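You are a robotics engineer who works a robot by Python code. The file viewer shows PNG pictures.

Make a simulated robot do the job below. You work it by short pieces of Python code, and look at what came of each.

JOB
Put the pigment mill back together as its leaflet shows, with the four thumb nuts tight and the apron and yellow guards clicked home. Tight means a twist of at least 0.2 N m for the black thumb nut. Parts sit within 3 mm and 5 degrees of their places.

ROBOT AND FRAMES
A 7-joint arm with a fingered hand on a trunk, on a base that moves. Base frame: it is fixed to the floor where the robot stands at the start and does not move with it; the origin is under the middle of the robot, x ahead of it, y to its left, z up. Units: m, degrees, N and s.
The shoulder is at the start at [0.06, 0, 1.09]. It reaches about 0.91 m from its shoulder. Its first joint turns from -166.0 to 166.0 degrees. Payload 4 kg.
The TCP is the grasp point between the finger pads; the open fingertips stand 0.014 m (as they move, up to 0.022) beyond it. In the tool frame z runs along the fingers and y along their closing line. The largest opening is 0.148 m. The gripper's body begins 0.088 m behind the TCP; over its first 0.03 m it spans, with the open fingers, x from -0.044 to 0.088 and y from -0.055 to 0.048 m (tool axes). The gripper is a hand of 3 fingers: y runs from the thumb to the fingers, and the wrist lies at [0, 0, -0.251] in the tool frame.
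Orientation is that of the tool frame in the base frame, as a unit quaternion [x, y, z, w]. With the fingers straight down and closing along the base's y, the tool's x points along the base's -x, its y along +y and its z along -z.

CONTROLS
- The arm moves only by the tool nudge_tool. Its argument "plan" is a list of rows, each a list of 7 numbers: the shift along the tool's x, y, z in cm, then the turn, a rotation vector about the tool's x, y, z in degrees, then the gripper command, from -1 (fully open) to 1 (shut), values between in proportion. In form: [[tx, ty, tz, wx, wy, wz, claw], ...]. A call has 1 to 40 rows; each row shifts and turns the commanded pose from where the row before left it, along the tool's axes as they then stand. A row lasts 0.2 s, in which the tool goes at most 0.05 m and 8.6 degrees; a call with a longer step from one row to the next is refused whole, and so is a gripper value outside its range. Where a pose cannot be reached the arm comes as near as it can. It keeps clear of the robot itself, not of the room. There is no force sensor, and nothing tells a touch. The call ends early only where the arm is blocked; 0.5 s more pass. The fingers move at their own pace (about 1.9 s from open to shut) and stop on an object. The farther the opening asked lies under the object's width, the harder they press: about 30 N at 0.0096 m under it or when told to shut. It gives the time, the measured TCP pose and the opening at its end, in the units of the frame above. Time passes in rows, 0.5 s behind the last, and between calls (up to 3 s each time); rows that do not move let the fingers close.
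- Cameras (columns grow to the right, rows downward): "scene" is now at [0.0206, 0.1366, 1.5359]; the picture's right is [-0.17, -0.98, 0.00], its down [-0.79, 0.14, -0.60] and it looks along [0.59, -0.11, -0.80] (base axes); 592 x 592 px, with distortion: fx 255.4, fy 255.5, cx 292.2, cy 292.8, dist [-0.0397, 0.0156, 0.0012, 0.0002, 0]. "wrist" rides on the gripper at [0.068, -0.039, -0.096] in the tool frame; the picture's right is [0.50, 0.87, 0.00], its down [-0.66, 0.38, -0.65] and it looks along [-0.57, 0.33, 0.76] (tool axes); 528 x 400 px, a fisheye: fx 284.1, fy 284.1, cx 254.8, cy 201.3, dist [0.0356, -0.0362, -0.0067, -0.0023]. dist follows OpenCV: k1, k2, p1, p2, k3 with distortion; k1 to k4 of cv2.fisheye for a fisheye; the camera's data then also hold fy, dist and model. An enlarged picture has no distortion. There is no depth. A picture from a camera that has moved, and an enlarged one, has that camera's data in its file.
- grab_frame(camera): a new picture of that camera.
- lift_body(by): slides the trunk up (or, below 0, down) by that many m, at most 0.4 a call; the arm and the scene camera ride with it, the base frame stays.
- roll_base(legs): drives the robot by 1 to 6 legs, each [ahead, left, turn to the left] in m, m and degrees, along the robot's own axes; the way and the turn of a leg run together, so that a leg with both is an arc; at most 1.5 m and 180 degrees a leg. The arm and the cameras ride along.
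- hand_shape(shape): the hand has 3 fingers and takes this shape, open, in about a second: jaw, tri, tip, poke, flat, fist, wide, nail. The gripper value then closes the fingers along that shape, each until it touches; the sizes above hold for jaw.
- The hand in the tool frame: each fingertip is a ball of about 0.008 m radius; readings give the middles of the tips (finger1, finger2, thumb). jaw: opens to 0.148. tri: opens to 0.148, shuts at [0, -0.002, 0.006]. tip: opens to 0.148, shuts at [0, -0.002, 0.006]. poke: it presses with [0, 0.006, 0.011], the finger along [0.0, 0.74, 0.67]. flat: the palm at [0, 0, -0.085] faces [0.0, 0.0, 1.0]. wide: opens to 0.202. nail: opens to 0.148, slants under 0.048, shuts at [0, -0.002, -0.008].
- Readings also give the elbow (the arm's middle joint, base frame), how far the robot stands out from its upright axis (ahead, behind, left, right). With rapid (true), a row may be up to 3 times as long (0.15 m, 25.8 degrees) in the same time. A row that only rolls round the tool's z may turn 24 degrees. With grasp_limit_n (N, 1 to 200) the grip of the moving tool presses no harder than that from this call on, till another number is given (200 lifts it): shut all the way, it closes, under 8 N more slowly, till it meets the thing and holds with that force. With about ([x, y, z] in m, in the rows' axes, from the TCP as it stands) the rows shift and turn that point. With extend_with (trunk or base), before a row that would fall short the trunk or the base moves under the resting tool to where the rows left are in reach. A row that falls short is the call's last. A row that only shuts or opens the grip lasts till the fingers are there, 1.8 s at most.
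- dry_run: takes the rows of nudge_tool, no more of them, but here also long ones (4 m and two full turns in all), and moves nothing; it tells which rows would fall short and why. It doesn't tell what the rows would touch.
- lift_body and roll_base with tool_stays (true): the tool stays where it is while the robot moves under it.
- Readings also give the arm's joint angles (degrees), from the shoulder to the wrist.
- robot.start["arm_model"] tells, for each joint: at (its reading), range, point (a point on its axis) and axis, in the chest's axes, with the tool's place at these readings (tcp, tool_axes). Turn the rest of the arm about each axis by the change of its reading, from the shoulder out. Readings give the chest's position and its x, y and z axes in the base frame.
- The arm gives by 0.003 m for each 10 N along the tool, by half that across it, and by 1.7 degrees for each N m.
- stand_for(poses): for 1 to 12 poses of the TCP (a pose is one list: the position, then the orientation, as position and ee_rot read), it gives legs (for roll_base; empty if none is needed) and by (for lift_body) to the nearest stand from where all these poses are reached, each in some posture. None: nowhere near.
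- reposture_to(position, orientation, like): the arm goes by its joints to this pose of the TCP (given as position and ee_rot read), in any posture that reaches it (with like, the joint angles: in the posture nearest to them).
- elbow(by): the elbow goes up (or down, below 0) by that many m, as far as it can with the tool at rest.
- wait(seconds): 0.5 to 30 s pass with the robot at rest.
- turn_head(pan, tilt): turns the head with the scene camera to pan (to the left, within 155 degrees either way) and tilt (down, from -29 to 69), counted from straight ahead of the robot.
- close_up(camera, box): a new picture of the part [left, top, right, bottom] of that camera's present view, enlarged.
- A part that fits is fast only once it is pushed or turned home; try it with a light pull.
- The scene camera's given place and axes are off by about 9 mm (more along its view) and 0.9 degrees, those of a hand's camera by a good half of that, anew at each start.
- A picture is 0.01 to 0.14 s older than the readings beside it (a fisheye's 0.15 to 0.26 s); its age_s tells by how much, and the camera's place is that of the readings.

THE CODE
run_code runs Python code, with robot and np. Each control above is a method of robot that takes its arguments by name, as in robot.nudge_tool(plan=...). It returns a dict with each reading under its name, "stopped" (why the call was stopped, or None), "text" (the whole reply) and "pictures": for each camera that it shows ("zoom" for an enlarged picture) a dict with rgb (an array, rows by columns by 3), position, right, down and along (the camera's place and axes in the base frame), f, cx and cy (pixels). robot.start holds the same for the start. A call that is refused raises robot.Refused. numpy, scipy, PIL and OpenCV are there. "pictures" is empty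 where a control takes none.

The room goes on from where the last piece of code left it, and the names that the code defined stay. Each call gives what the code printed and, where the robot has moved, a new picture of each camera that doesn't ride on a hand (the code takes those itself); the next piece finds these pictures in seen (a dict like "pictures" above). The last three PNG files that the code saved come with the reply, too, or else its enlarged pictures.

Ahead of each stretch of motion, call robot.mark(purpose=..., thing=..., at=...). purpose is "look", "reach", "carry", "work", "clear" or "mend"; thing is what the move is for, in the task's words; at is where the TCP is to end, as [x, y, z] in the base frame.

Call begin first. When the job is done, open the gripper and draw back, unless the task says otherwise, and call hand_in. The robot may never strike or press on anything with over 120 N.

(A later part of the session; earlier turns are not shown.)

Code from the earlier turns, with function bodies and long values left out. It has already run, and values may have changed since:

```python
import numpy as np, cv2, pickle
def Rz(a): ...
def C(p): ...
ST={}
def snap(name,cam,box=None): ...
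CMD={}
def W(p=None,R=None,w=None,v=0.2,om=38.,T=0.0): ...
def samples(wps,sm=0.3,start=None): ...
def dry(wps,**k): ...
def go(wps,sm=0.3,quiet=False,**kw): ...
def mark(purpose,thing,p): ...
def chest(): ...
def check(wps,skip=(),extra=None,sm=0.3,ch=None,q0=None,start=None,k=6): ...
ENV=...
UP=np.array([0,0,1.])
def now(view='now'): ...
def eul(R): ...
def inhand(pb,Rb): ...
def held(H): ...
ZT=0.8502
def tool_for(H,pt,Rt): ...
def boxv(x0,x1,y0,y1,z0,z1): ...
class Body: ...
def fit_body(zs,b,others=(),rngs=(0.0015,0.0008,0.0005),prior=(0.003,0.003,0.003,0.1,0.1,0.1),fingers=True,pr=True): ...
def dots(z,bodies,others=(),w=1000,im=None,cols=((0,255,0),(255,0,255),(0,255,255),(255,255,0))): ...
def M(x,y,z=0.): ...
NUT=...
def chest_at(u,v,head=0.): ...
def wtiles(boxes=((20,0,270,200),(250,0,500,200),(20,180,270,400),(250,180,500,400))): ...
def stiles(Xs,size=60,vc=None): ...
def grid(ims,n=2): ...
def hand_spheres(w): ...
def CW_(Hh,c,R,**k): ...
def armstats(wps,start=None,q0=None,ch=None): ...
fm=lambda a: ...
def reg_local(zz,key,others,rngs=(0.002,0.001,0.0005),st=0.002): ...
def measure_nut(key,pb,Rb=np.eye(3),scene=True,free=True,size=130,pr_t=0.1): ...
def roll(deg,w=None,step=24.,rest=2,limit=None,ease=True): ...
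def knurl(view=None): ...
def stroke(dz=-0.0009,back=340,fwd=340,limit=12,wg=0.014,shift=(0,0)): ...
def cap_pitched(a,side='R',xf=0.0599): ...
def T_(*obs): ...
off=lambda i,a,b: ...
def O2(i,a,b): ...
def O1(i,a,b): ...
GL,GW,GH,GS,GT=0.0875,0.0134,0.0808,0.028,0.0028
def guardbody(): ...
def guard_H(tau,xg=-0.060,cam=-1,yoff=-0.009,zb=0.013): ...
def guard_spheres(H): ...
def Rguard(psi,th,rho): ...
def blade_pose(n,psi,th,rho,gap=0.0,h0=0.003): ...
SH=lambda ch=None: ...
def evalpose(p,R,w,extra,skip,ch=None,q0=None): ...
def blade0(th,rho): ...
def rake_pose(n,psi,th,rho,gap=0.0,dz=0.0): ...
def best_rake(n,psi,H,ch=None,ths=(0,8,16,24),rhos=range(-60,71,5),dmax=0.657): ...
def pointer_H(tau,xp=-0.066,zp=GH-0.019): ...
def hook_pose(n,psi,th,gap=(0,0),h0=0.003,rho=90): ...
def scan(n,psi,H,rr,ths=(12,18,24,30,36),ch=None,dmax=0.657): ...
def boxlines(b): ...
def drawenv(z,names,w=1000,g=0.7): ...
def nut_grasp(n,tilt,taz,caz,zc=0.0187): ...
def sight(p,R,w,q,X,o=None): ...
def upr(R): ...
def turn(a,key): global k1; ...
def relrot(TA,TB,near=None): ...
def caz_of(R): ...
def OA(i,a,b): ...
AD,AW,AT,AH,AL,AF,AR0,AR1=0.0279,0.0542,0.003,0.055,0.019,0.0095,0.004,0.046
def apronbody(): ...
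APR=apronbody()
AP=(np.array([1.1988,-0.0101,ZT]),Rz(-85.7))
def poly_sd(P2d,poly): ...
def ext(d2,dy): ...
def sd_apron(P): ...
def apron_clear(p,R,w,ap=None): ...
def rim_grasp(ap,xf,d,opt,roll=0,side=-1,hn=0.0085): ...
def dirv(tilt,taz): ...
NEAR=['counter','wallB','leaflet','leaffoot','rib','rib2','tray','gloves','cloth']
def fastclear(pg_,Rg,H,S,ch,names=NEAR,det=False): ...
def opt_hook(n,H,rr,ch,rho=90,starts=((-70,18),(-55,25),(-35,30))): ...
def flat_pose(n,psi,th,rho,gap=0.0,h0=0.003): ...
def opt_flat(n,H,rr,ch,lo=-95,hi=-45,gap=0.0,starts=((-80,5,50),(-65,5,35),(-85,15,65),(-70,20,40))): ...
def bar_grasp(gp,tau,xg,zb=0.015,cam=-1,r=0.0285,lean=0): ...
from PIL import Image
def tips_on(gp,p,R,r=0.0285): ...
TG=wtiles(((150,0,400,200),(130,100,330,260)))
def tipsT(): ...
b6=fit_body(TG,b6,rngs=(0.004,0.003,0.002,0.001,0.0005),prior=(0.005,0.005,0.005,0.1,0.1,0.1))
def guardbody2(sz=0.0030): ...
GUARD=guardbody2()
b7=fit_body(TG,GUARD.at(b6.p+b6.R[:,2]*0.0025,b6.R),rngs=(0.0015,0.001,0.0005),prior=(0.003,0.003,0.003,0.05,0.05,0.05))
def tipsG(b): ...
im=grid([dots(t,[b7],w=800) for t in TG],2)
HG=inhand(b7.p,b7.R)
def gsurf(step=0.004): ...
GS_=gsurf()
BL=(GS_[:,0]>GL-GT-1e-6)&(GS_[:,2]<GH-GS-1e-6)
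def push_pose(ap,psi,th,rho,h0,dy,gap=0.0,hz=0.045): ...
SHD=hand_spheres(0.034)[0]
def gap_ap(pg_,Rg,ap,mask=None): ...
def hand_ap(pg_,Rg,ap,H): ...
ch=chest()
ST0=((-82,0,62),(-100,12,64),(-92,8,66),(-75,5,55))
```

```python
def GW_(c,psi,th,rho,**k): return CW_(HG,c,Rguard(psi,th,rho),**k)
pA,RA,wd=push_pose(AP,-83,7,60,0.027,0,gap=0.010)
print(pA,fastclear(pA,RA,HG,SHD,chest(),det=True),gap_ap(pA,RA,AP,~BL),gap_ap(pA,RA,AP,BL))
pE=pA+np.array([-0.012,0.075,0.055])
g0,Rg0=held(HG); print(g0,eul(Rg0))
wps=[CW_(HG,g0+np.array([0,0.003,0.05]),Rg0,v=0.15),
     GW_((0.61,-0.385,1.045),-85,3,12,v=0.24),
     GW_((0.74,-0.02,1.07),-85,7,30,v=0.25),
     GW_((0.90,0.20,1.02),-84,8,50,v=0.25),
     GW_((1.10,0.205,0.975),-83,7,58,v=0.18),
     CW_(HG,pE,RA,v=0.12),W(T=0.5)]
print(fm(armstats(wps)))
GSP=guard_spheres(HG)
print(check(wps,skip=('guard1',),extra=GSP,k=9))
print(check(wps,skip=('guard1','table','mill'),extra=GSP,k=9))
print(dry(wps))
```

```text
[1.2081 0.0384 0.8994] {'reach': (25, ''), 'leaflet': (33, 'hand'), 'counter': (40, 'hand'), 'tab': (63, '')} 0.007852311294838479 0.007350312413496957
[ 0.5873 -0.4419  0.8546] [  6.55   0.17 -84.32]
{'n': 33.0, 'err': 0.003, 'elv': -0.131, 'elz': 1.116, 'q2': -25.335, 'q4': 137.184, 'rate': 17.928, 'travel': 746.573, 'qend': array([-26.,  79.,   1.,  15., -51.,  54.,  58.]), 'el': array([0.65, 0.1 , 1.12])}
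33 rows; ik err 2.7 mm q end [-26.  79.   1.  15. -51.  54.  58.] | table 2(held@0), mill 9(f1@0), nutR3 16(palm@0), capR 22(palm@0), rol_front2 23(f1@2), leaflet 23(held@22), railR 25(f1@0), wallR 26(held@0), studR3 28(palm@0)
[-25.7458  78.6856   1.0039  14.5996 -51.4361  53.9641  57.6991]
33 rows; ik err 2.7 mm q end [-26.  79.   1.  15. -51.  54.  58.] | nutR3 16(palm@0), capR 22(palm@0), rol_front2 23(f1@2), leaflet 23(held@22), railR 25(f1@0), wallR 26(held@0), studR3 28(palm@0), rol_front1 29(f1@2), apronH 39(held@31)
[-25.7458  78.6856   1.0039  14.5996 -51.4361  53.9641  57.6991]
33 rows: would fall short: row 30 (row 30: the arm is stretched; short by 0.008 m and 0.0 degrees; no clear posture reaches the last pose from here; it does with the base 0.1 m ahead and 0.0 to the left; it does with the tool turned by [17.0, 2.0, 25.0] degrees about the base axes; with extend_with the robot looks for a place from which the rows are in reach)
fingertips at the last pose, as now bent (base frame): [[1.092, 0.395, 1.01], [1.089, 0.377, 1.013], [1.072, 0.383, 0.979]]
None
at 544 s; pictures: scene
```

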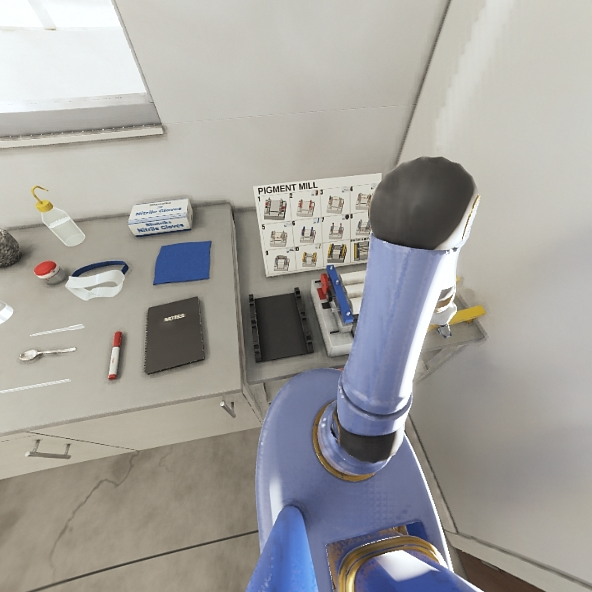

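```python
def dwr(pg_,Rg,H=None):
    p,R=tool_for(HG if H is None else H,pg_,Rg); return np.linalg.norm(p-0.251*R[:,2]-SH(chest()))
ch=chest()
for s,yaw in ((0,-83),(0.25,-80),(0.5,-79),(0.75,-80),(1,-82)):
    c=AP[0]*(1-s)+np.array([1.150,0.124,ZT])*s; ap=(c,Rz(yaw))
    out=[]
    for th in (4,7,10,13,16,19):
        for rho in (50,54,58,62):
            pg_,Rg,wd=push_pose(ap,yaw,th,rho,0.027,0)
            out.append((min(fastclear(pg_,Rg,HG,SHD,ch),0.03),th,rho,fastclear(pg_,Rg,HG,SHD,ch,det=True),round(1000*gap_ap(pg_,Rg,ap,~BL))))
    out.sort(key=lambda x:-x[0]); print(s,yaw,c.round(3))
    for o in out[:4]: print('    ',o[1:])
```

```text
0 -83 [ 1.199 -0.01   0.85 ]
     (10, 62, {'reach': (30, ''), 'leaflet': (34, 'hand'), 'counter': (48, 'guard'), 'wallB': (65, 'guard')}, 5)
     (13, 62, {'leaflet': (25, 'hand'), 'reach': (34, ''), 'counter': (51, 'guard'), 'wallB': (65, 'guard')}, 5)
     (7, 62, {'reach': (25, ''), 'counter': (35, 'hand'), 'leaflet': (42, 'hand'), 'cloth': (56, 'hand')}, 5)
     (4, 62, {'reach': (20, ''), 'counter': (22, 'hand'), 'cloth': (46, 'hand'), 'leaflet': (50, 'hand')}, 5)
0.25 -80 [1.187 0.023 0.85 ]
     (16, 62, {'counter': (30, 'guard'), 'leaflet': (30, 'hand'), 'reach': (62, ''), 'wallB': (76, 'guard')}, 6)
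     (16, 58, {'leaflet': (28, 'hand'), 'counter': (30, 'guard'), 'reach': (45, ''), 'wallB': (77, 'guard')}, 9)
     (16, 54, {'reach': (23, ''), 'leaflet': (27, 'hand'), 'counter': (31, 'guard'), 'wallB': (79, 'guard')}, 11)
     (13, 58, {'counter': (23, 'guard'), 'leaflet': (37, 'hand'), 'reach': (42, ''), 'cloth': (72, 'hand')}, 8)
0.5 -79 [1.174 0.057 0.85 ]
     (19, 54, {'reach': (33, ''), 'counter': (34, 'guard'), 'leaflet': (44, 'hand'), 'rib': (79, 'guard')}, 12)
     (19, 58, {'counter': (34, 'guard'), 'leaflet': (45, 'hand'), 'reach': (54, ''), 'rib': (77, 'guard')}, 9)
     (19, 62, {'counter': (34, 'guard'), 'leaflet': (47, 'hand'), 'reach': (72, ''), 'leaffoot': (75, 'guard')}, 6)
     (16, 54, {'counter': (25, 'guard'), 'reach': (30, ''), 'leaflet': (52, 'hand'), 'rib': (79, 'guard')}, 11)
0.75 -80 [1.162 0.09  0.85 ]
     (19, 58, {'counter': (34, 'guard'), 'reach': (43, ''), 'leaffoot': (71, 'guard'), 'cloth': (73, 'hand')}, 9)
     (19, 62, {'counter': (34, 'guard'), 'reach': (59, ''), 'cloth': (67, 'hand'), 'leaffoot': (68, 'guard')}, 6)
     (16, 58, {'counter': (25, 'guard'), 'reach': (38, ''), 'cloth': (66, 'hand'), 'leaffoot': (72, 'guard')}, 9)
     (16, 62, {'counter': (25, 'guard'), 'reach': (54, ''), 'cloth': (59, 'hand'), 'leaffoot': (68, 'guard')}, 6)
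1 -82 [1.15  0.124 0.85 ]
     (19, 62, {'counter': (32, 'guard'), 'reach': (33, ''), 'cloth': (43, 'hand'), 'leaffoot': (61, 'guard')}, 6)
     (16, 62, {'counter': (25, 'guard'), 'reach': (26, ''), 'cloth': (35, 'hand'), 'leaffoot': (62, 'guard')}, 6)
     (19, 58, {'reach': (18, ''), 'counter': (34, 'guard'), 'cloth': (49, 'hand'), 'leaffoot': (65, 'guard')}, 9)
     (13, 62, {'counter': (17, 'guard'), 'reach': (18, ''), 'cloth': (26, 'hand'), 'leaffoot': (62, 'guard')}, 5)
at 544 s; pictures: none, as the robot has not moved
```

```python
wps=[CW_(HG,g0+np.array([0,0.003,0.05]),Rg0,v=0.15),
     GW_((0.61,-0.385,1.045),-85,3,12,v=0.24),
     GW_((0.74,-0.02,1.07),-83,7,30,v=0.25),
     GW_((0.90,0.205,1.02),-78,9,50,v=0.25),
     GW_((1.07,0.20,0.975),-74,11,58,v=0.18),
     GW_((1.15,0.145,0.962),-75,11,59,v=0.12),W(T=0.5)]
print(fm(armstats(wps)))
print(check(wps,skip=('guard1','table','mill'),extra=GSP,k=9))
print(check(wps[3:],skip=('guard1',),extra=GSP,k=9,start=(wps[2]['p'],wps[2]['R'],CMD['w'])) if False else '')
print(dry(wps))
print(dwr(np.array((1.15,0.145,0.962)),Rguard(-75,11,59)))
```

```text
{'n': 31.0, 'err': 0.0, 'elv': -0.131, 'elz': 1.255, 'q2': -25.495, 'q4': 137.184, 'rate': 18.442, 'travel': 664.547, 'qend': array([-28.,  55.,  -3.,  58., -57.,  35.,  73.]), 'el': array([0.61, 0.09, 1.26])}
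31 rows; ik err 0.0 mm q end [-28.  55.  -3.  58. -57.  35.  73.] | leaflet 12(held@22), nutR3 16(palm@0), capR 22(palm@0), rol_front2 23(f1@2), railR 25(f1@0), wallR 26(held@0), studR3 28(palm@0), rol_front1 29(f1@2), blkR3 40(f1@2)
[-28.0552  54.8961  -2.8265  58.138  -56.8566  34.9887  72.8726]

31 rows: every row is in reach
fingertips at the last pose, as now bent (base frame): [[1.037, 0.405, 1.022], [1.037, 0.386, 1.024], [1.018, 0.392, 0.991]]
None
0.6122213358590912
at 544 s; pictures: scene
```

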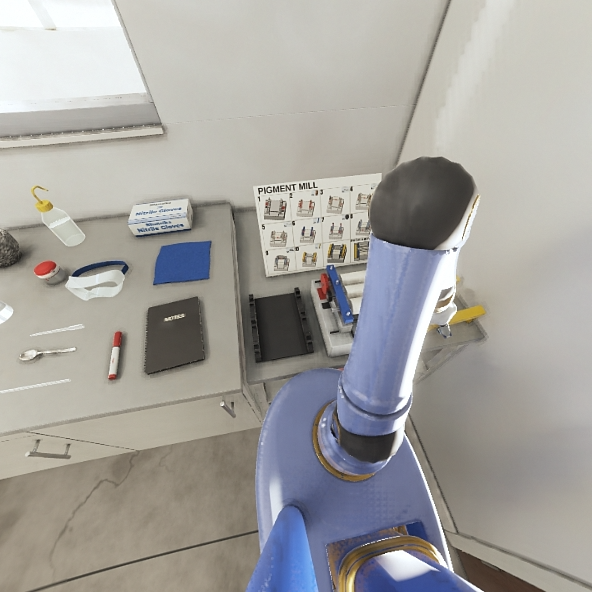

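```python
def see_guard(H=None,boxes=((150,0,400,200),(130,100,330,260)),rngs=(0.003,0.0015,0.0008,0.0005),fn='a.png',others=()):
    H=HG if H is None else H
    T=wtiles(boxes); b=fit_body(T,GUARD.at(*held(H)),rngs=rngs,prior=(0.003,0.003,0.003,0.05,0.05,0.05))
    Hn=inhand(b.p,b.R)
    far=lambda h:h[0]+h[1]@np.array([GL,0,0.02])
    from scipy.spatial.transform import Rotation as Ro
    print('in-hand change: far leg mm (tool)',((far(Hn)-far(H))*1000).round(1),'deg (guard axes)',np.degrees(Ro.from_matrix(H[1].T@Hn[1]).as_rotvec()).round(2),'tips',tipsG(b))
    if fn: grid([dots(t,[b],w=700) for t in T],2).save(fn) if hasattr(grid([dots(T[0],[b],w=50)],1),'save') else Image.fromarray(grid([dots(t,[b],w=700) for t in T],2)).save(fn)
    return Hn,b,T
del ENV['guard1']
mark('carry','yellow guard (as a rake)',wps[-2]['p'] if isinstance(wps[-2],dict) else CMD['p'])
go([CW_(HG,g0+np.array([0,0.003,0.05]),Rg0,v=0.12),GW_((0.605,-0.40,1.03),-85,3,12,v=0.22),W(T=0.4)])
Hn,b,T=see_guard()
```

```text
err mm [-0.8582  0.5233 -1.0821] deg [ 0.0612 -0.1632 -0.0735]
t 545.9 stopped None p [ 0.5936 -0.3424  1.0993] z [ 0.1583 -0.4138 -0.8965] y [0.9873 0.0559 0.1485] w 0.0319 jaw
  q [-22.8, -20.3, -52.8, 125.6, -41.7, 52.2, -10.4] elbow [ 0.2683 -0.1171  1.4117] tips [[0.009, 0.0091, 0.001], [-0.0096, 0.0098, 0.0018], [-0.001, -0.0286, 0.0057]]
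exact-cmd mm [ 1.79  0.01 -1.02] deg [ 0.26 -0.14 -0.01]
fit: n [180, 201] moved mm [ 2.62  6.23 -3.16] deg [ 5.33 -3.23  0.27] sd [0.07 0.1  0.08] [0.04 0.05 0.03] cost 0.32
in-hand change: far leg mm (tool) [9.5 1.  8.3] deg (guard axes) [ 3.66  5.01 -0.6 ] tips [[-68.4, 18.5, -22.3], [-52.4, 20.0, -12.9], [-58.2, -19.0, -16.1]]
at 546 s; pictures: scene, a.png
```

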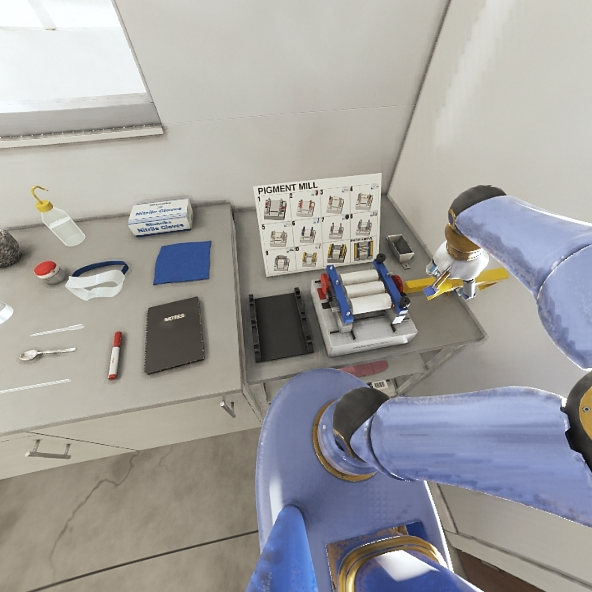

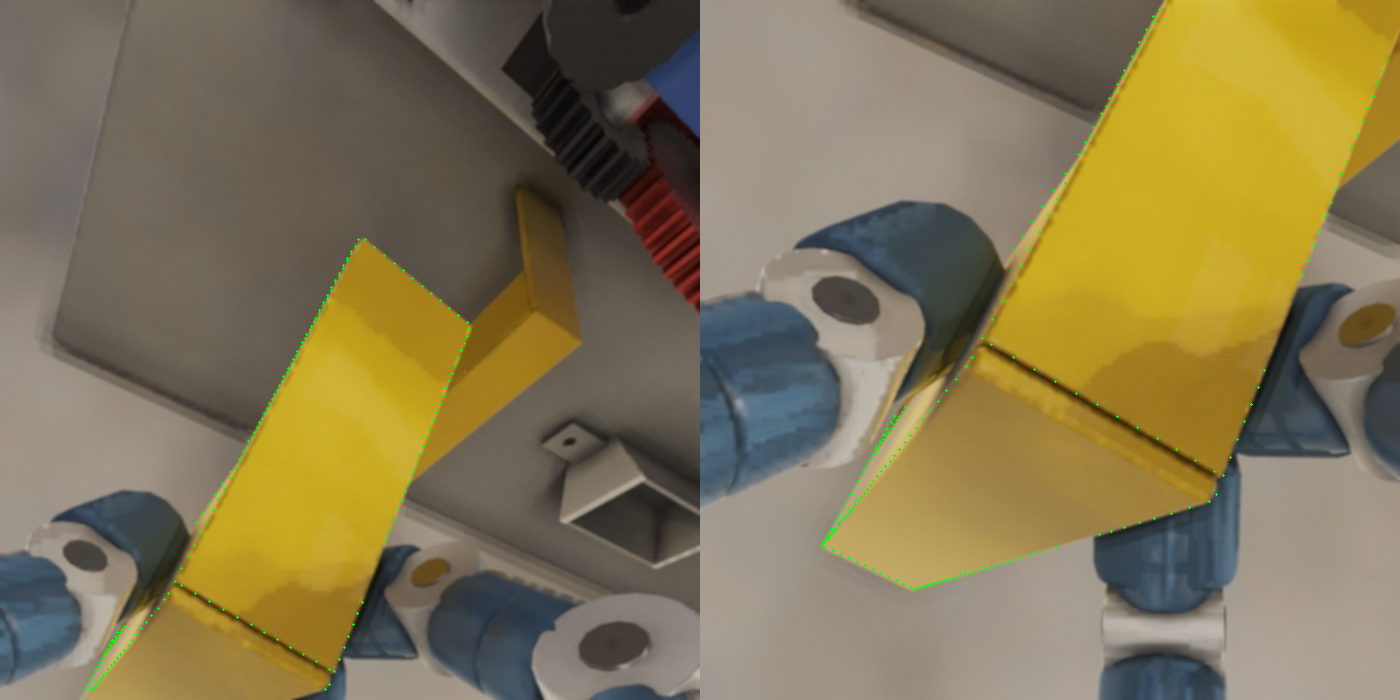

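```python
HG1=Hn
Hn,b,T=see_guard(HG1,fn=None)
print(ST['t'])
TMS=stiles([M(-0.09,0.06,-0.0365),M(-0.09,-0.06,-0.0365),M(0.08,0.11,-0.0365),M(0.08,-0.11,-0.0365),np.array([0.92,-0.435,0.87])],size=60)
THW=wtiles(((330,90,450,210),(330,0,450,120)))
```

```text
exact-cmd mm [ 1.79  0.01 -1.02] deg [ 0.26 -0.14 -0.01]
fit: n [179, 203] moved mm [ 0.02  0.02 -0.  ] deg [ 0.   -0.01  0.01] sd [0.07 0.1  0.08] [0.04 0.05 0.03] cost 0.32
in-hand change: far leg mm (tool) [0. 0. 0.] deg (guard axes) [0.01 0.01 0.01] tips [[-68.4, 18.5, -22.3], [-52.4, 20.0, -12.9], [-58.2, -19.0, -16.1]]
545.9
exact-cmd mm [ 1.79  0.01 -1.02] deg [ 0.26 -0.14 -0.01]
at 546 s; pictures: 1518_zoom.png, 1520_zoom.png, 1521_zoom.png
```

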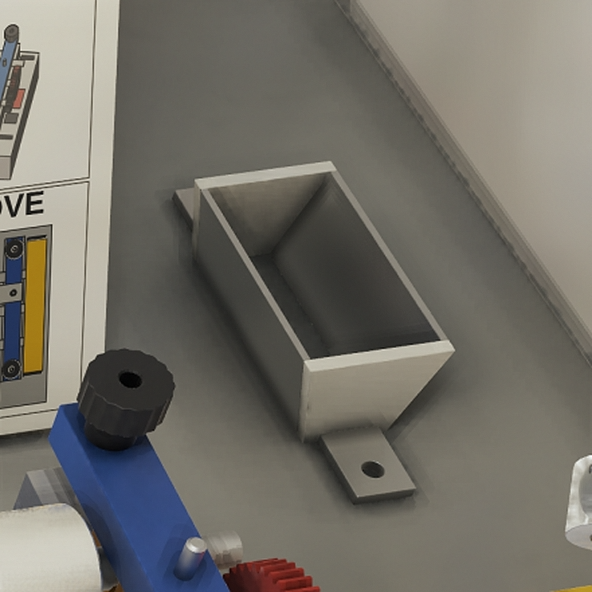

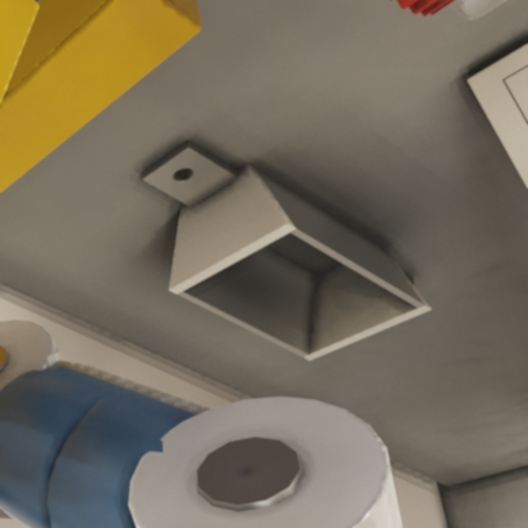

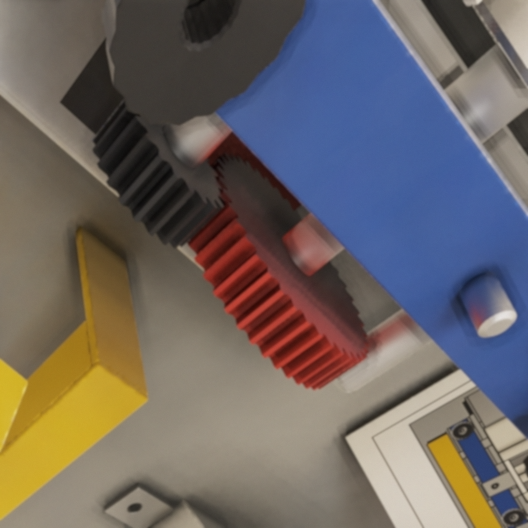

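```python
HG=HG1; GSP=guard_spheres(HG)
print(held(HG)[0],eul(held(HG)[1]))
wps=[GW_((0.62,-0.33,1.06),-85,6,18,v=0.2),
     GW_((0.73,0.0,1.07),-83,7,33,v=0.25),
     GW_((0.87,0.225,1.02),-78,9,50,v=0.25),
     GW_((1.07,0.205,0.975),-74,11,58,v=0.18),
     GW_((1.15,0.145,0.962),-75,11,59,v=0.12),W(T=0.5)]
print(fm(armstats(wps)))
print(check(wps,skip=('table',),extra=GSP,k=9))
print(dry(wps))
```

```text
[ 0.6076 -0.3938  1.0268] [ 15.72   8.01 -84.38]
{'n': 28.0, 'err': 0.0, 'elv': -0.115, 'elz': 1.226, 'q2': -25.511, 'q4': 130.505, 'rate': 8.664, 'travel': 478.75, 'qend': array([-25.,  60.,   7.,  46., -59.,  49.,  65.]), 'el': array([0.62, 0.09, 1.23])}
28 rows; ik err 0.0 mm q end [-25.  60.   7.  46. -59.  49.  65.] | leaflet 20(held@19), nutR3 35(held@1), pinL 48(held@9), rol_rear2 52(held@10), studR3 52(held@1), capR 56(held@1), rol_mid3 58(held@5), pinR 58(held@6), apronL 60(held@26)
[-25.1392  60.4401   7.2825  46.0754 -59.4969  48.6497  65.4717]
28 rows: every row is in reach
fingertips at the last pose, as now bent (base frame): [[1.038, 0.405, 1.02], [1.039, 0.387, 1.023], [1.019, 0.391, 0.99]]
None
at 546 s; pictures: scene
```

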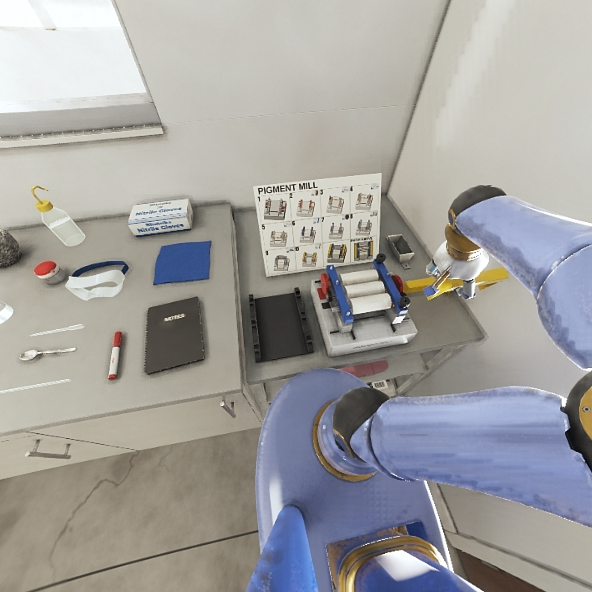

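```python
wps[2]=GW_((0.87,0.235,1.02),-78,9,50,v=0.25); wps[3]=GW_((1.07,0.212,0.975),-74,11,58,v=0.18)
print(check(wps,skip=('table',),extra=GSP,k=5))
mark('carry','yellow guard (as a rake)',tool_for(HG,np.array((1.15,0.145,0.962)),Rguard(-75,11,59))[0])
go(wps)
Hn,b,T=see_guard(fn=None)
z=snap('wR1','wrist'); im=dots(z,[b],w=1400); (im if hasattr(im,'save') else Image.fromarray(im)).save('a.png')
```

```text
28 rows; ik err 0.0 mm q end [-25.  60.   7.  46. -60.  49.  65.] | leaflet 28(held@19), nutR3 35(held@1), pinL 49(held@9), studR3 52(held@1), rol_rear2 53(held@10)
[-25.1063  60.4438   7.3681  46.0754 -59.5792  48.6755  65.4919]
err mm [ 2.9892 -0.2829 -1.5088] deg [-0.0992  0.1313 -0.0972]
t 551.7 stopped None p [1.0903 0.1822 1.0137] z [ 0.7408 -0.2573 -0.6205] y [ 0.6415 -0.0031  0.7672] w 0.0318 jaw
  q [-26.5, 61.0, 3.8, 44.4, -55.4, 48.4, 63.4] elbow [0.6216 0.0929 1.2206] tips [[0.0098, 0.0086, 0.0025], [-0.0105, 0.0097, 0.0019], [-0.001, -0.0286, 0.0057]]
exact-cmd mm [ 3.9  -0.03  0.36] deg [-0.16  0.13 -0.23]
fit: n [159, 197] moved mm [-1.02 -1.73 -2.65] deg [-0.08  1.57 -0.5 ] sd [0.09 0.13 0.06] [0.02 0.05 0.04] cost 0.34
in-hand change: far leg mm (tool) [-1.7 -3.3  0.6] deg (guard axes) [-1.42 -0.5  -0.68] tips [[-69.9, 18.2, -22.9], [-53.1, 20.4, -11.5], [-59.3, -18.5, -16.0]]
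at 552 s; pictures: scene, a.png
```

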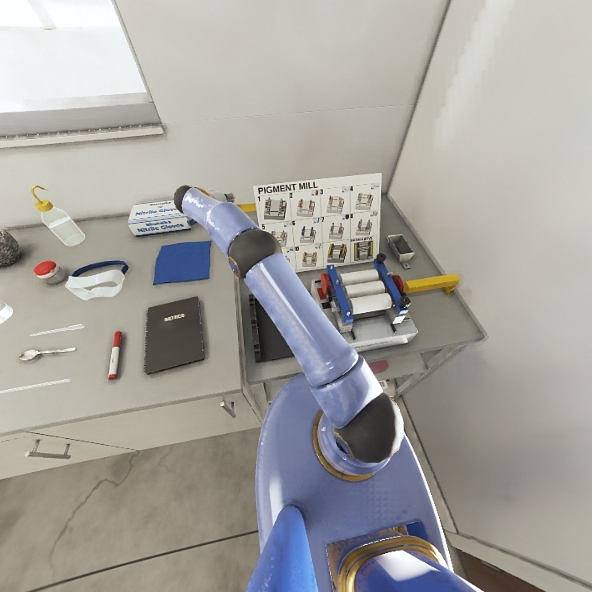

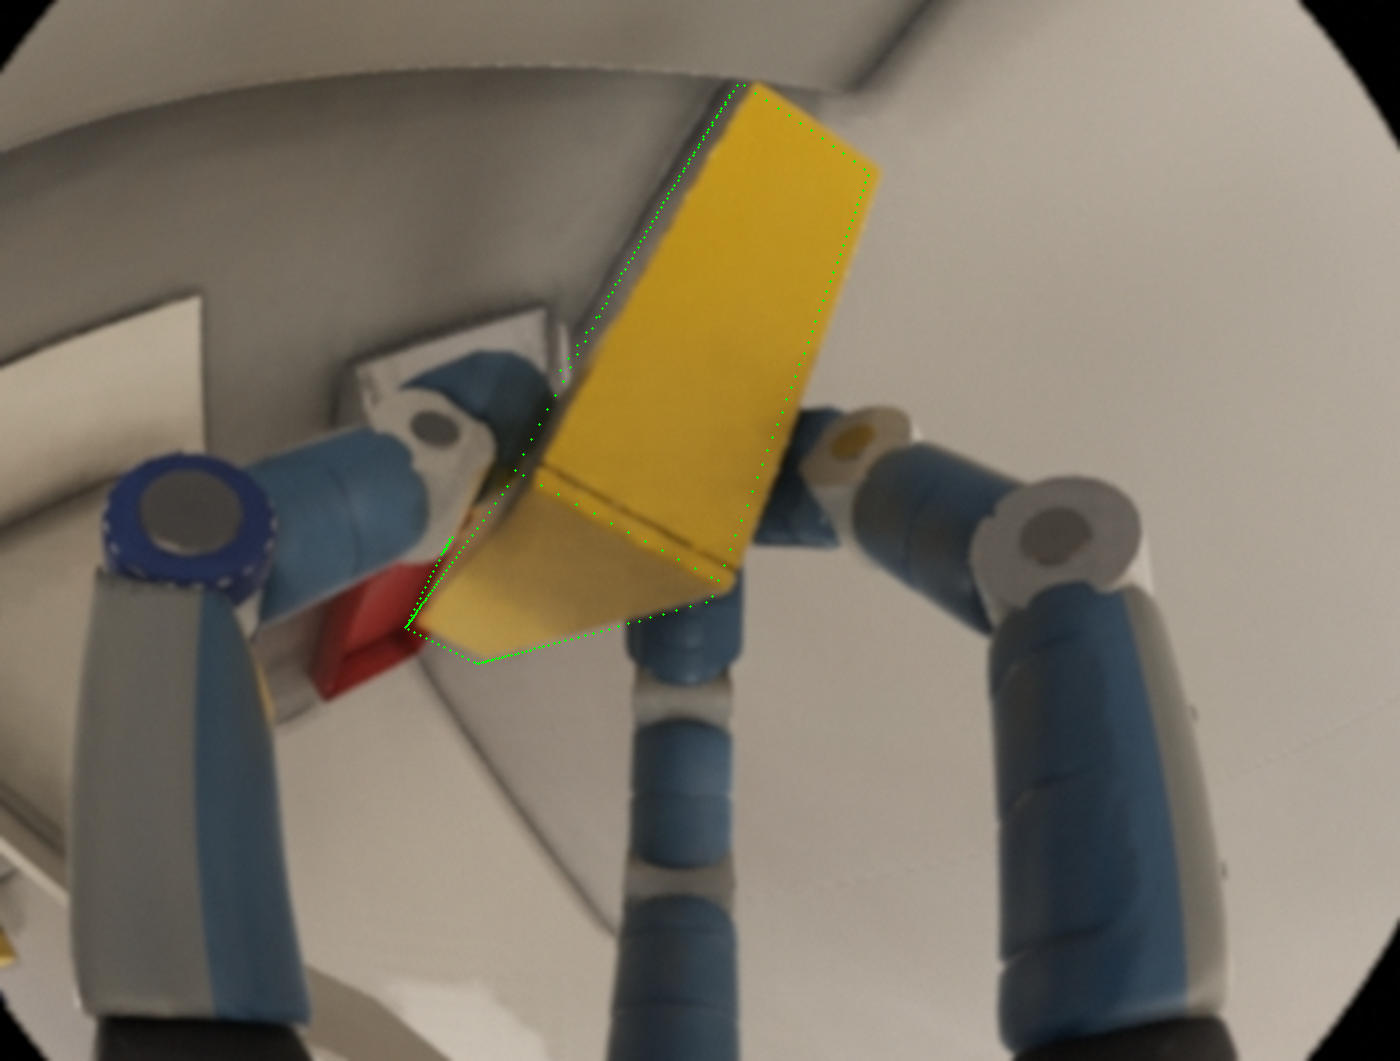

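```python
HG=Hn; GSP=guard_spheres(HG)
def xt(boxes):
    return [snap('x%d'%np.random.randint(1e9),'wrist',list(bx)) for bx in boxes]
def simg(im,fn): (im if hasattr(im,'save') else Image.fromarray(im)).save(fn)
def gnow(view='now'):
    snap('now','wrist'); p,R=now(); return GUARD.at(p+R@HG[0],R@HG[1])
TA=xt(((110,90,250,230),(0,60,140,240)))
gb=gnow()
ab=APR.at(*AP)
ab2=fit_body(TA[:1],ab,others=[gb],rngs=(0.003,0.002,0.001),prior=(0.002,0.002,0.0005,0.003,0.003,0.02))
print(ab2.p,eul(ab2.R))
simg(grid([dots(TA[0],[ab,gb],w=900),drawenv(TA[1],['leaffoot','leaflet','rib2'],w=700)],2),'a.png')
```

```text
fit: n [139] moved mm [ 3.46 -2.69  0.21] deg [ 0.01  0.01 -1.04] sd [0.46 0.52 0.36] [0.17 0.14 0.21] cost 0.31
[ 1.2023 -0.0128  0.8504] [ -0.01   0.01 -86.74]
at 552 s; pictures: a.png
```

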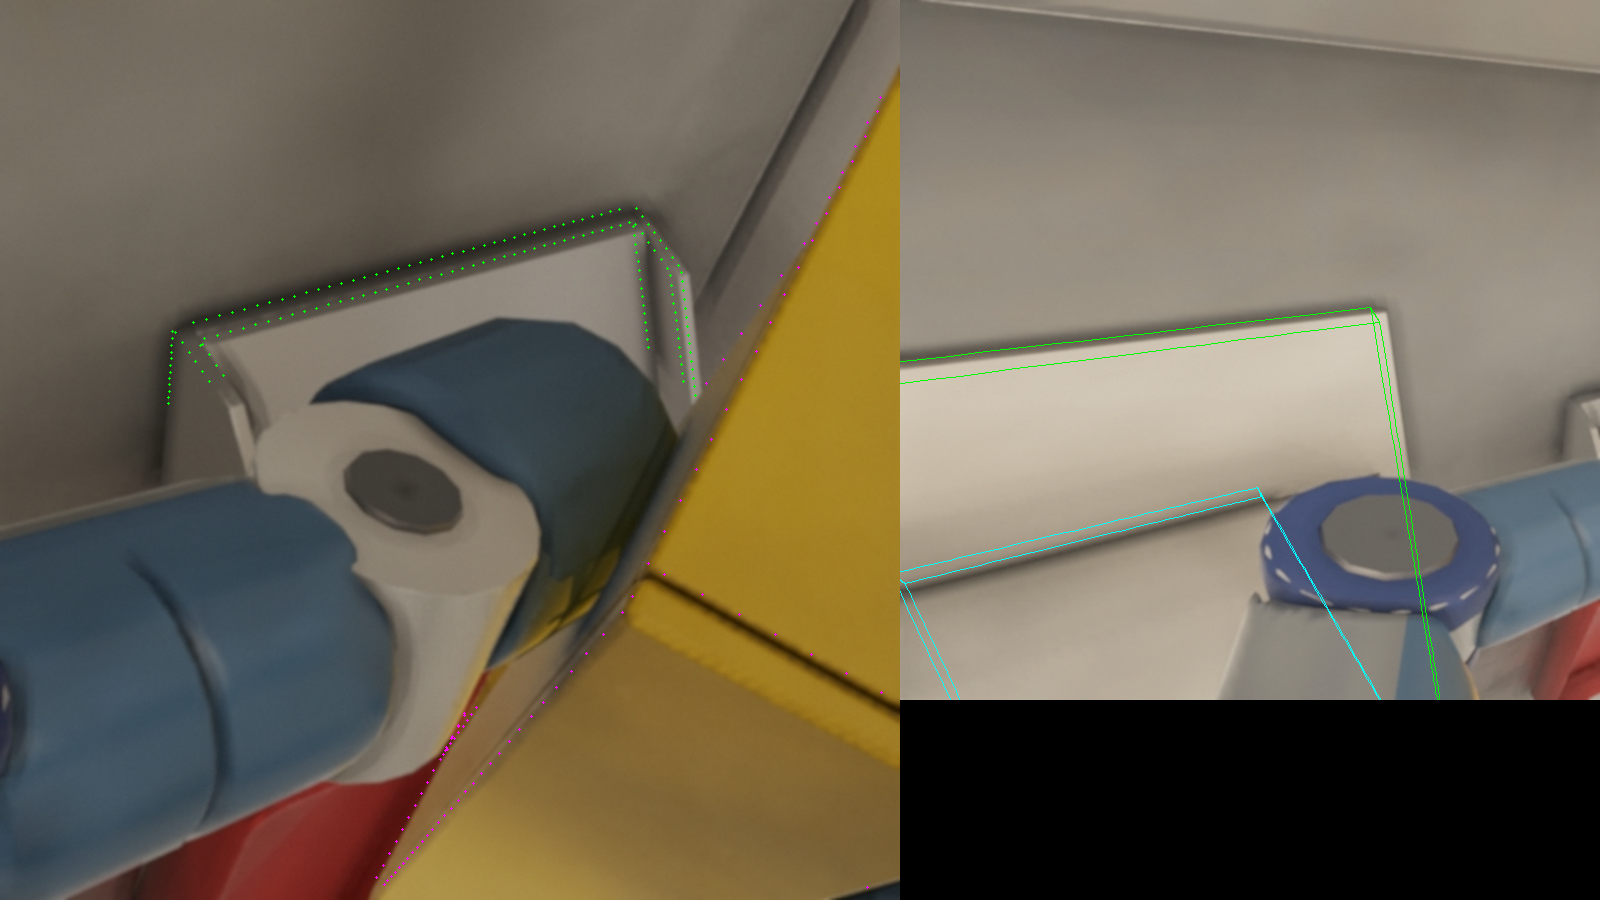

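```python
AP=(np.array([1.2015,-0.012,ZT]),Rz(-86.3))
OFF=np.array([0.0039,0,0.0004])
def GO_(pg_,Rg,**k):
    p,R=tool_for(HG,np.array(pg_),Rg); return W(p-OFF,R,**k)
ch=chest()
for psi,th,rho in ((-83,9,60),(-82,7,60),(-81,6,60),(-83,11,60)):
    pA,RA,wd=push_pose(AP,psi,th,rho,0.029,0,gap=0.012)
    print(psi,th,rho,pA.round(4),wd.round(3),fastclear(pA,RA,HG,SHD,ch,det=True),round(gap_ap(pA,RA,AP,~BL),4),round(gap_ap(pA,RA,AP,BL),4))
    print('    up',fastclear(pA+UP*0.035,RA,HG,SHD,ch,det=True))
```

```text
-83 9 60 [1.2095 0.0338 0.9043] 0.036 {'reach': (-6, ''), 'leaflet': (37, 'hand'), 'counter': (48, 'hand'), 'wallB': (65, 'guard')} 0.0098 0.009
    up {'reach': (-9, ''), 'leaflet': (25, 'hand'), 'wallB': (65, 'guard'), 'counter': (74, 'guard')}
-82 7 60 [1.208  0.0341 0.9014] 0.036 {'reach': (2, ''), 'leaflet': (39, 'hand'), 'counter': (39, 'hand'), 'wallB': (65, 'guard')} 0.0092 0.0094
    up {'reach': (0, ''), 'leaflet': (27, 'hand'), 'wallB': (65, 'guard'), 'counter': (71, 'guard')}
-81 6 60 [1.2065 0.0343 0.8999] 0.036 {'reach': (11, ''), 'counter': (35, 'hand'), 'leaflet': (37, 'hand'), 'leaffoot': (64, 'hand')} 0.0089 0.0095
    up {'reach': (9, ''), 'leaflet': (26, 'hand'), 'wallB': (65, 'guard'), 'counter': (70, 'hand')}
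-83 11 60 [1.2095 0.0334 0.9073] 0.036 {'reach': (-3, ''), 'leaflet': (31, 'hand'), 'counter': (57, 'hand'), 'wallB': (65, 'guard')} 0.0103 0.0085
    up {'reach': (-7, ''), 'leaflet': (20, 'hand'), 'wallB': (65, 'guard'), 'counter': (78, 'guard')}
at 552 s; pictures: none, as the robot has not moved
```

```python
for psi,th,rho in ((-79,7,60),(-78,7,60),(-78,5,60),(-77,5,59),(-79,7,62)):
    pA,RA,wd=push_pose(AP,psi,th,rho,0.029,0,gap=0.013)
    print(psi,th,rho,pA.round(4),wd.round(3),fastclear(pA,RA,HG,SHD,ch,det=True),round(gap_ap(pA,RA,AP,~BL),4),round(gap_ap(pA,RA,AP,BL),4))
    print('    up',fastclear(pA+UP*0.03,RA,HG,SHD,ch,det=True))
for k in ('1','2'):
    n=np.r_[NUT[k][:2],ZT]+np.array([0.003,-0.002,0])
    x,dd=opt_flat(n,HG,0.034,ch,lo=-105,gap=0.005,starts=ST0); print('  nut',k,x,dd)
for s,yaw in ((0.0,-79),(0.25,-78),(0.5,-76),(0.75,-76),(1,-78)):
    c=AP[0]*(1-s)+np.array([1.146,0.124,ZT])*s; ap=(c,Rz(yaw))
    for th,rho in ((7,60),(11,60),(14,60),(17,60)):
        pg_,Rg,wd=push_pose(ap,yaw,th,rho,0.029,0)
        print(s,yaw,th,rho,fastclear(pg_,Rg,HG,SHD,ch,det=True),round(1000*gap_ap(pg_,Rg,ap,~BL)))
```

```text
-79 7 60 [1.2035 0.0332 0.9014] 0.036 {'leaflet': (26, 'hand'), 'reach': (33, ''), 'counter': (39, 'hand'), 'leaffoot': (64, 'hand')} 0.009 0.0099
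    up {'leaflet': (16, 'hand'), 'reach': (32, ''), 'wallB': (65, 'guard'), 'counter': (69, 'hand')}
-78 7 60 [1.202  0.0332 0.9014] 0.036 {'leaflet': (22, 'hand'), 'counter': (39, 'hand'), 'reach': (43, ''), 'leaffoot': (64, 'hand')} 0.0089 0.0098
    up {'leaflet': (12, 'hand'), 'reach': (42, ''), 'wallB': (65, 'guard'), 'counter': (69, 'hand')}
-78 5 60 [1.202  0.0334 0.8984] 0.037 {'leaflet': (27, 'hand'), 'counter': (30, 'hand'), 'reach': (41, ''), 'leaffoot': (58, 'hand')} 0.0082 0.0103
    up {'leaflet': (18, 'hand'), 'reach': (41, ''), 'counter': (60, 'hand'), 'wallB': (65, 'guard')}
-77 5 59 [1.2    0.0332 0.8983] 0.036 {'leaflet': (24, 'hand'), 'counter': (32, 'hand'), 'reach': (47, ''), 'leaffoot': (59, 'hand')} 0.0087 0.0101
    up {'leaflet': (14, 'hand'), 'reach': (46, ''), 'counter': (62, 'hand'), 'wallB': (65, 'guard')}
-79 7 62 [1.2046 0.0334 0.9016] 0.038 {'leaflet': (26, 'hand'), 'counter': (35, 'hand'), 'reach': (42, ''), 'leaffoot': (61, 'hand')} 0.0076 0.0097
    up {'leaflet': (16, 'hand'), 'reach': (41, ''), 'wallB': (64, 'guard'), 'counter': (65, 'hand')}
  nut 1 [-78.  -3.  64.] {'reach': (7, ''), 'leaflet': (7, 'fore'), 'tab': (7, ''), 'wallB': (26, 'guard')}
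  nut 2 [-100.   12.   70.] {'reach': (23, ''), 'leaflet': (23, 'hand'), 'leaffoot': (23, 'guard'), 'counter': (24, 'hand')}
0.0 -79 7 60 {'reach': (19, ''), 'leaflet': (38, 'hand'), 'counter': (39, 'hand'), 'wallB': (62, 'guard')} 8
0.0 -79 11 60 {'reach': (23, ''), 'leaflet': (27, 'hand'), 'counter': (52, 'guard'), 'wallB': (62, 'guard')} 8
0.0 -79 14 60 {'leaflet': (19, 'hand'), 'reach': (25, ''), 'counter': (56, 'guard'), 'wallB': (62, 'guard')} 8
0.0 -79 17 60 {'leaflet': (9, 'hand'), 'reach': (26, ''), 'counter': (61, 'guard'), 'wallB': (62, 'guard')} 8
0.25 -78 7 60 {'counter': (16, 'guard'), 'reach': (28, ''), 'cloth': (41, 'hand'), 'leaflet': (57, 'hand')} 8
0.25 -78 11 60 {'counter': (21, 'guard'), 'reach': (33, ''), 'leaflet': (47, 'hand'), 'cloth': (59, 'hand')} 8
0.25 -78 14 60 {'counter': (28, 'guard'), 'reach': (36, ''), 'leaflet': (38, 'hand'), 'cloth': (73, 'hand')} 8
0.25 -78 17 60 {'leaflet': (29, 'hand'), 'counter': (36, 'guard'), 'reach': (39, ''), 'wallB': (75, 'guard')} 8
0.5 -76 7 60 {'counter': (1, 'guard'), 'cloth': (32, 'hand'), 'reach': (44, ''), 'tab': (67, '')} 8
0.5 -76 11 60 {'counter': (13, 'guard'), 'reach': (49, ''), 'cloth': (51, 'hand'), 'leaflet': (66, 'hand')} 8
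0.5 -76 14 60 {'counter': (22, 'guard'), 'reach': (52, ''), 'leaflet': (58, 'hand'), 'cloth': (64, 'hand')} 8
0.5 -76 17 60 {'counter': (30, 'guard'), 'leaflet': (50, 'hand'), 'reach': (55, ''), 'rib': (78, 'guard')} 8
0.75 -76 7 60 {'counter': (1, 'guard'), 'cloth': (32, 'hand'), 'reach': (36, ''), 'tab': (67, '')} 8
0.75 -76 11 60 {'counter': (13, 'guard'), 'reach': (43, ''), 'cloth': (50, 'hand'), 'leaffoot': (72, 'guard')} 8
0.75 -76 14 60 {'counter': (22, 'guard'), 'reach': (48, ''), 'cloth': (63, 'hand'), 'leaffoot': (72, 'guard')} 8
0.75 -76 17 60 {'counter': (30, 'guard'), 'reach': (52, ''), 'leaffoot': (71, 'guard'), 'cloth': (72, 'guard')} 8
1 -78 7 60 {'counter': (1, 'guard'), 'reach': (4, ''), 'cloth': (20, 'hand'), 'gloves': (61, 'hand')} 8
1 -78 11 60 {'counter': (13, 'guard'), 'reach': (14, ''), 'cloth': (31, 'hand'), 'leaffoot': (66, 'guard')} 8
1 -78 14 60 {'reach': (21, ''), 'counter': (22, 'guard'), 'cloth': (40, 'hand'), 'leaffoot': (65, 'guard')} 8
1 -78 17 60 {'reach': (27, ''), 'counter': (30, 'guard'), 'cloth': (48, 'hand'), 'leaffoot': (65, 'guard')} 8
at 552 s; pictures: none, as the robot has not moved
```

```python
pA,RA,wd=push_pose(AP,-79,6,60,0.029,0,gap=0.013)
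wps=[GO_(pA+np.array([-0.012,0.045,0.042]),Rguard(-78.5,7,60),v=0.12),GO_(pA+np.array([0,0.0,0.031]),RA,v=0.09),GO_(pA,RA,v=0.06),W(T=0.5)]
S=samples(wps); print(type(S),len(S),[type(x) for x in S[0]],)
def path_ap(wps,ap,off=None):
    off=OFF if off is None else off; out=[]
    for s in samples(wps):
        p,R=s[0]+off,s[1]; out.append(round(1000*gap_ap(p+R@HG[0],R@HG[1],ap)))
    return out
print(path_ap(wps,AP))
print(fm(armstats(wps)))
print(check(wps,skip=('apronH','apronL'),extra=GSP,k=7))
print(dry(wps))
```

```text
<class 'list'> 14 [<class 'numpy.ndarray'>, <class 'numpy.ndarray'>, <class 'numpy.float64'>]
[81, 76, 65, 53, 40, 27, 17, 14, 10, 10, 9, 9, 9, 9]
{'n': 13.0, 'err': 0.0, 'elv': 0.064, 'elz': 1.175, 'q2': 60.191, 'q4': 46.187, 'rate': 2.003, 'travel': 48.765, 'qend': array([-21.,  69.,  -3.,  43., -61.,  39.,  70.]), 'el': array([0.65, 0.07, 1.18])}
13 rows; ik err 0.0 mm q end [-21.  69.  -3.  43. -61.  39.  70.] | leaflet 19(palm@7), table 28(held@11), counter 34(cam@11), nut1 35(held@11), nut2 41(held@11), leaffoot 62(th@11), wallB 68(held@8)
[-21.0359  69.346   -3.366   43.2392 -61.2624  39.4683  70.3653]
13 rows: every row is in reach
fingertips at the last pose, as now bent (base frame): [[1.108, 0.316, 0.952], [1.107, 0.296, 0.956], [1.09, 0.301, 0.922]]
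None
at 552 s; pictures: scene
```

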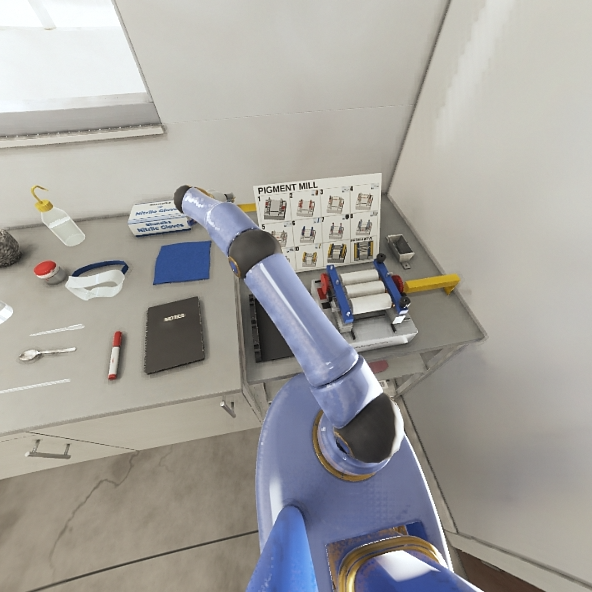

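```python
mark('reach','apron (with the guard as a rake)',tool_for(HG,pA,RA)[0])
go(wps)
Hn,b,T=see_guard(fn=None); HG=Hn; GSP=guard_spheres(HG)
gb=gnow(); print(gb.p-pA,eul(gb.R))
z=snap('wR2','wrist'); TA=xt(((60,40,260,240),))
ab2=fit_body(TA,APR.at(*AP),others=[gb],rngs=(0.003,0.002,0.001),prior=(0.002,0.002,0.0005,0.003,0.003,0.02))
print(ab2.p,eul(ab2.R))
simg(dots(z,[ab2,gb],w=1300),'a.png'); simg(dots(TA[0],[ab2,gb],w=1000),'b.png')
```

```text
err mm [ 1.1705 -0.0836 -0.706 ] deg [ 0.1326  0.0786 -0.0207]
t 554.8 stopped None p [1.1385 0.0805 0.9472] z [ 0.76   -0.3482 -0.5488] y [0.5913 0.0198 0.8062] w 0.0334 jaw
  q [-20.2, 69.8, -1.3, 42.1, -62.5, 40.3, 69.7] elbow [0.6525 0.0612 1.1727] tips [[0.0098, 0.0086, 0.0025], [-0.0096, 0.0083, 0.0022], [-0.001, -0.0286, 0.0057]]
exact-cmd mm [ 2.45  0.13 -1.  ] deg [0.09 0.09 0.11]
fit: n [148, 187] moved mm [ 0.67  3.04 -1.49] deg [0.92 0.79 1.87] sd [0.09 0.13 0.06] [0.03 0.05 0.04] cost 0.32
in-hand change: far leg mm (tool) [ 4.5 -0.2  3.3] deg (guard axes) [-0.79  2.09 -0.02] tips [[-69.3, 18.3, -23.2], [-53.6, 18.9, -11.8], [-59.0, -18.5, -16.4]]
[-0.0008  0.0034 -0.0031] [ 59.35   7.17 -77.1 ]
fit: n [119] moved mm [-0.97  1.11 -0.53] deg [-0.05  0.01 -0.13] sd [0.47 0.49 0.33] [0.17 0.14 0.24] cost 0.31
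[ 1.2005 -0.0109  0.8497] [ -0.01  -0.05 -86.43]
at 555 s; pictures: scene, a.png, b.png
```

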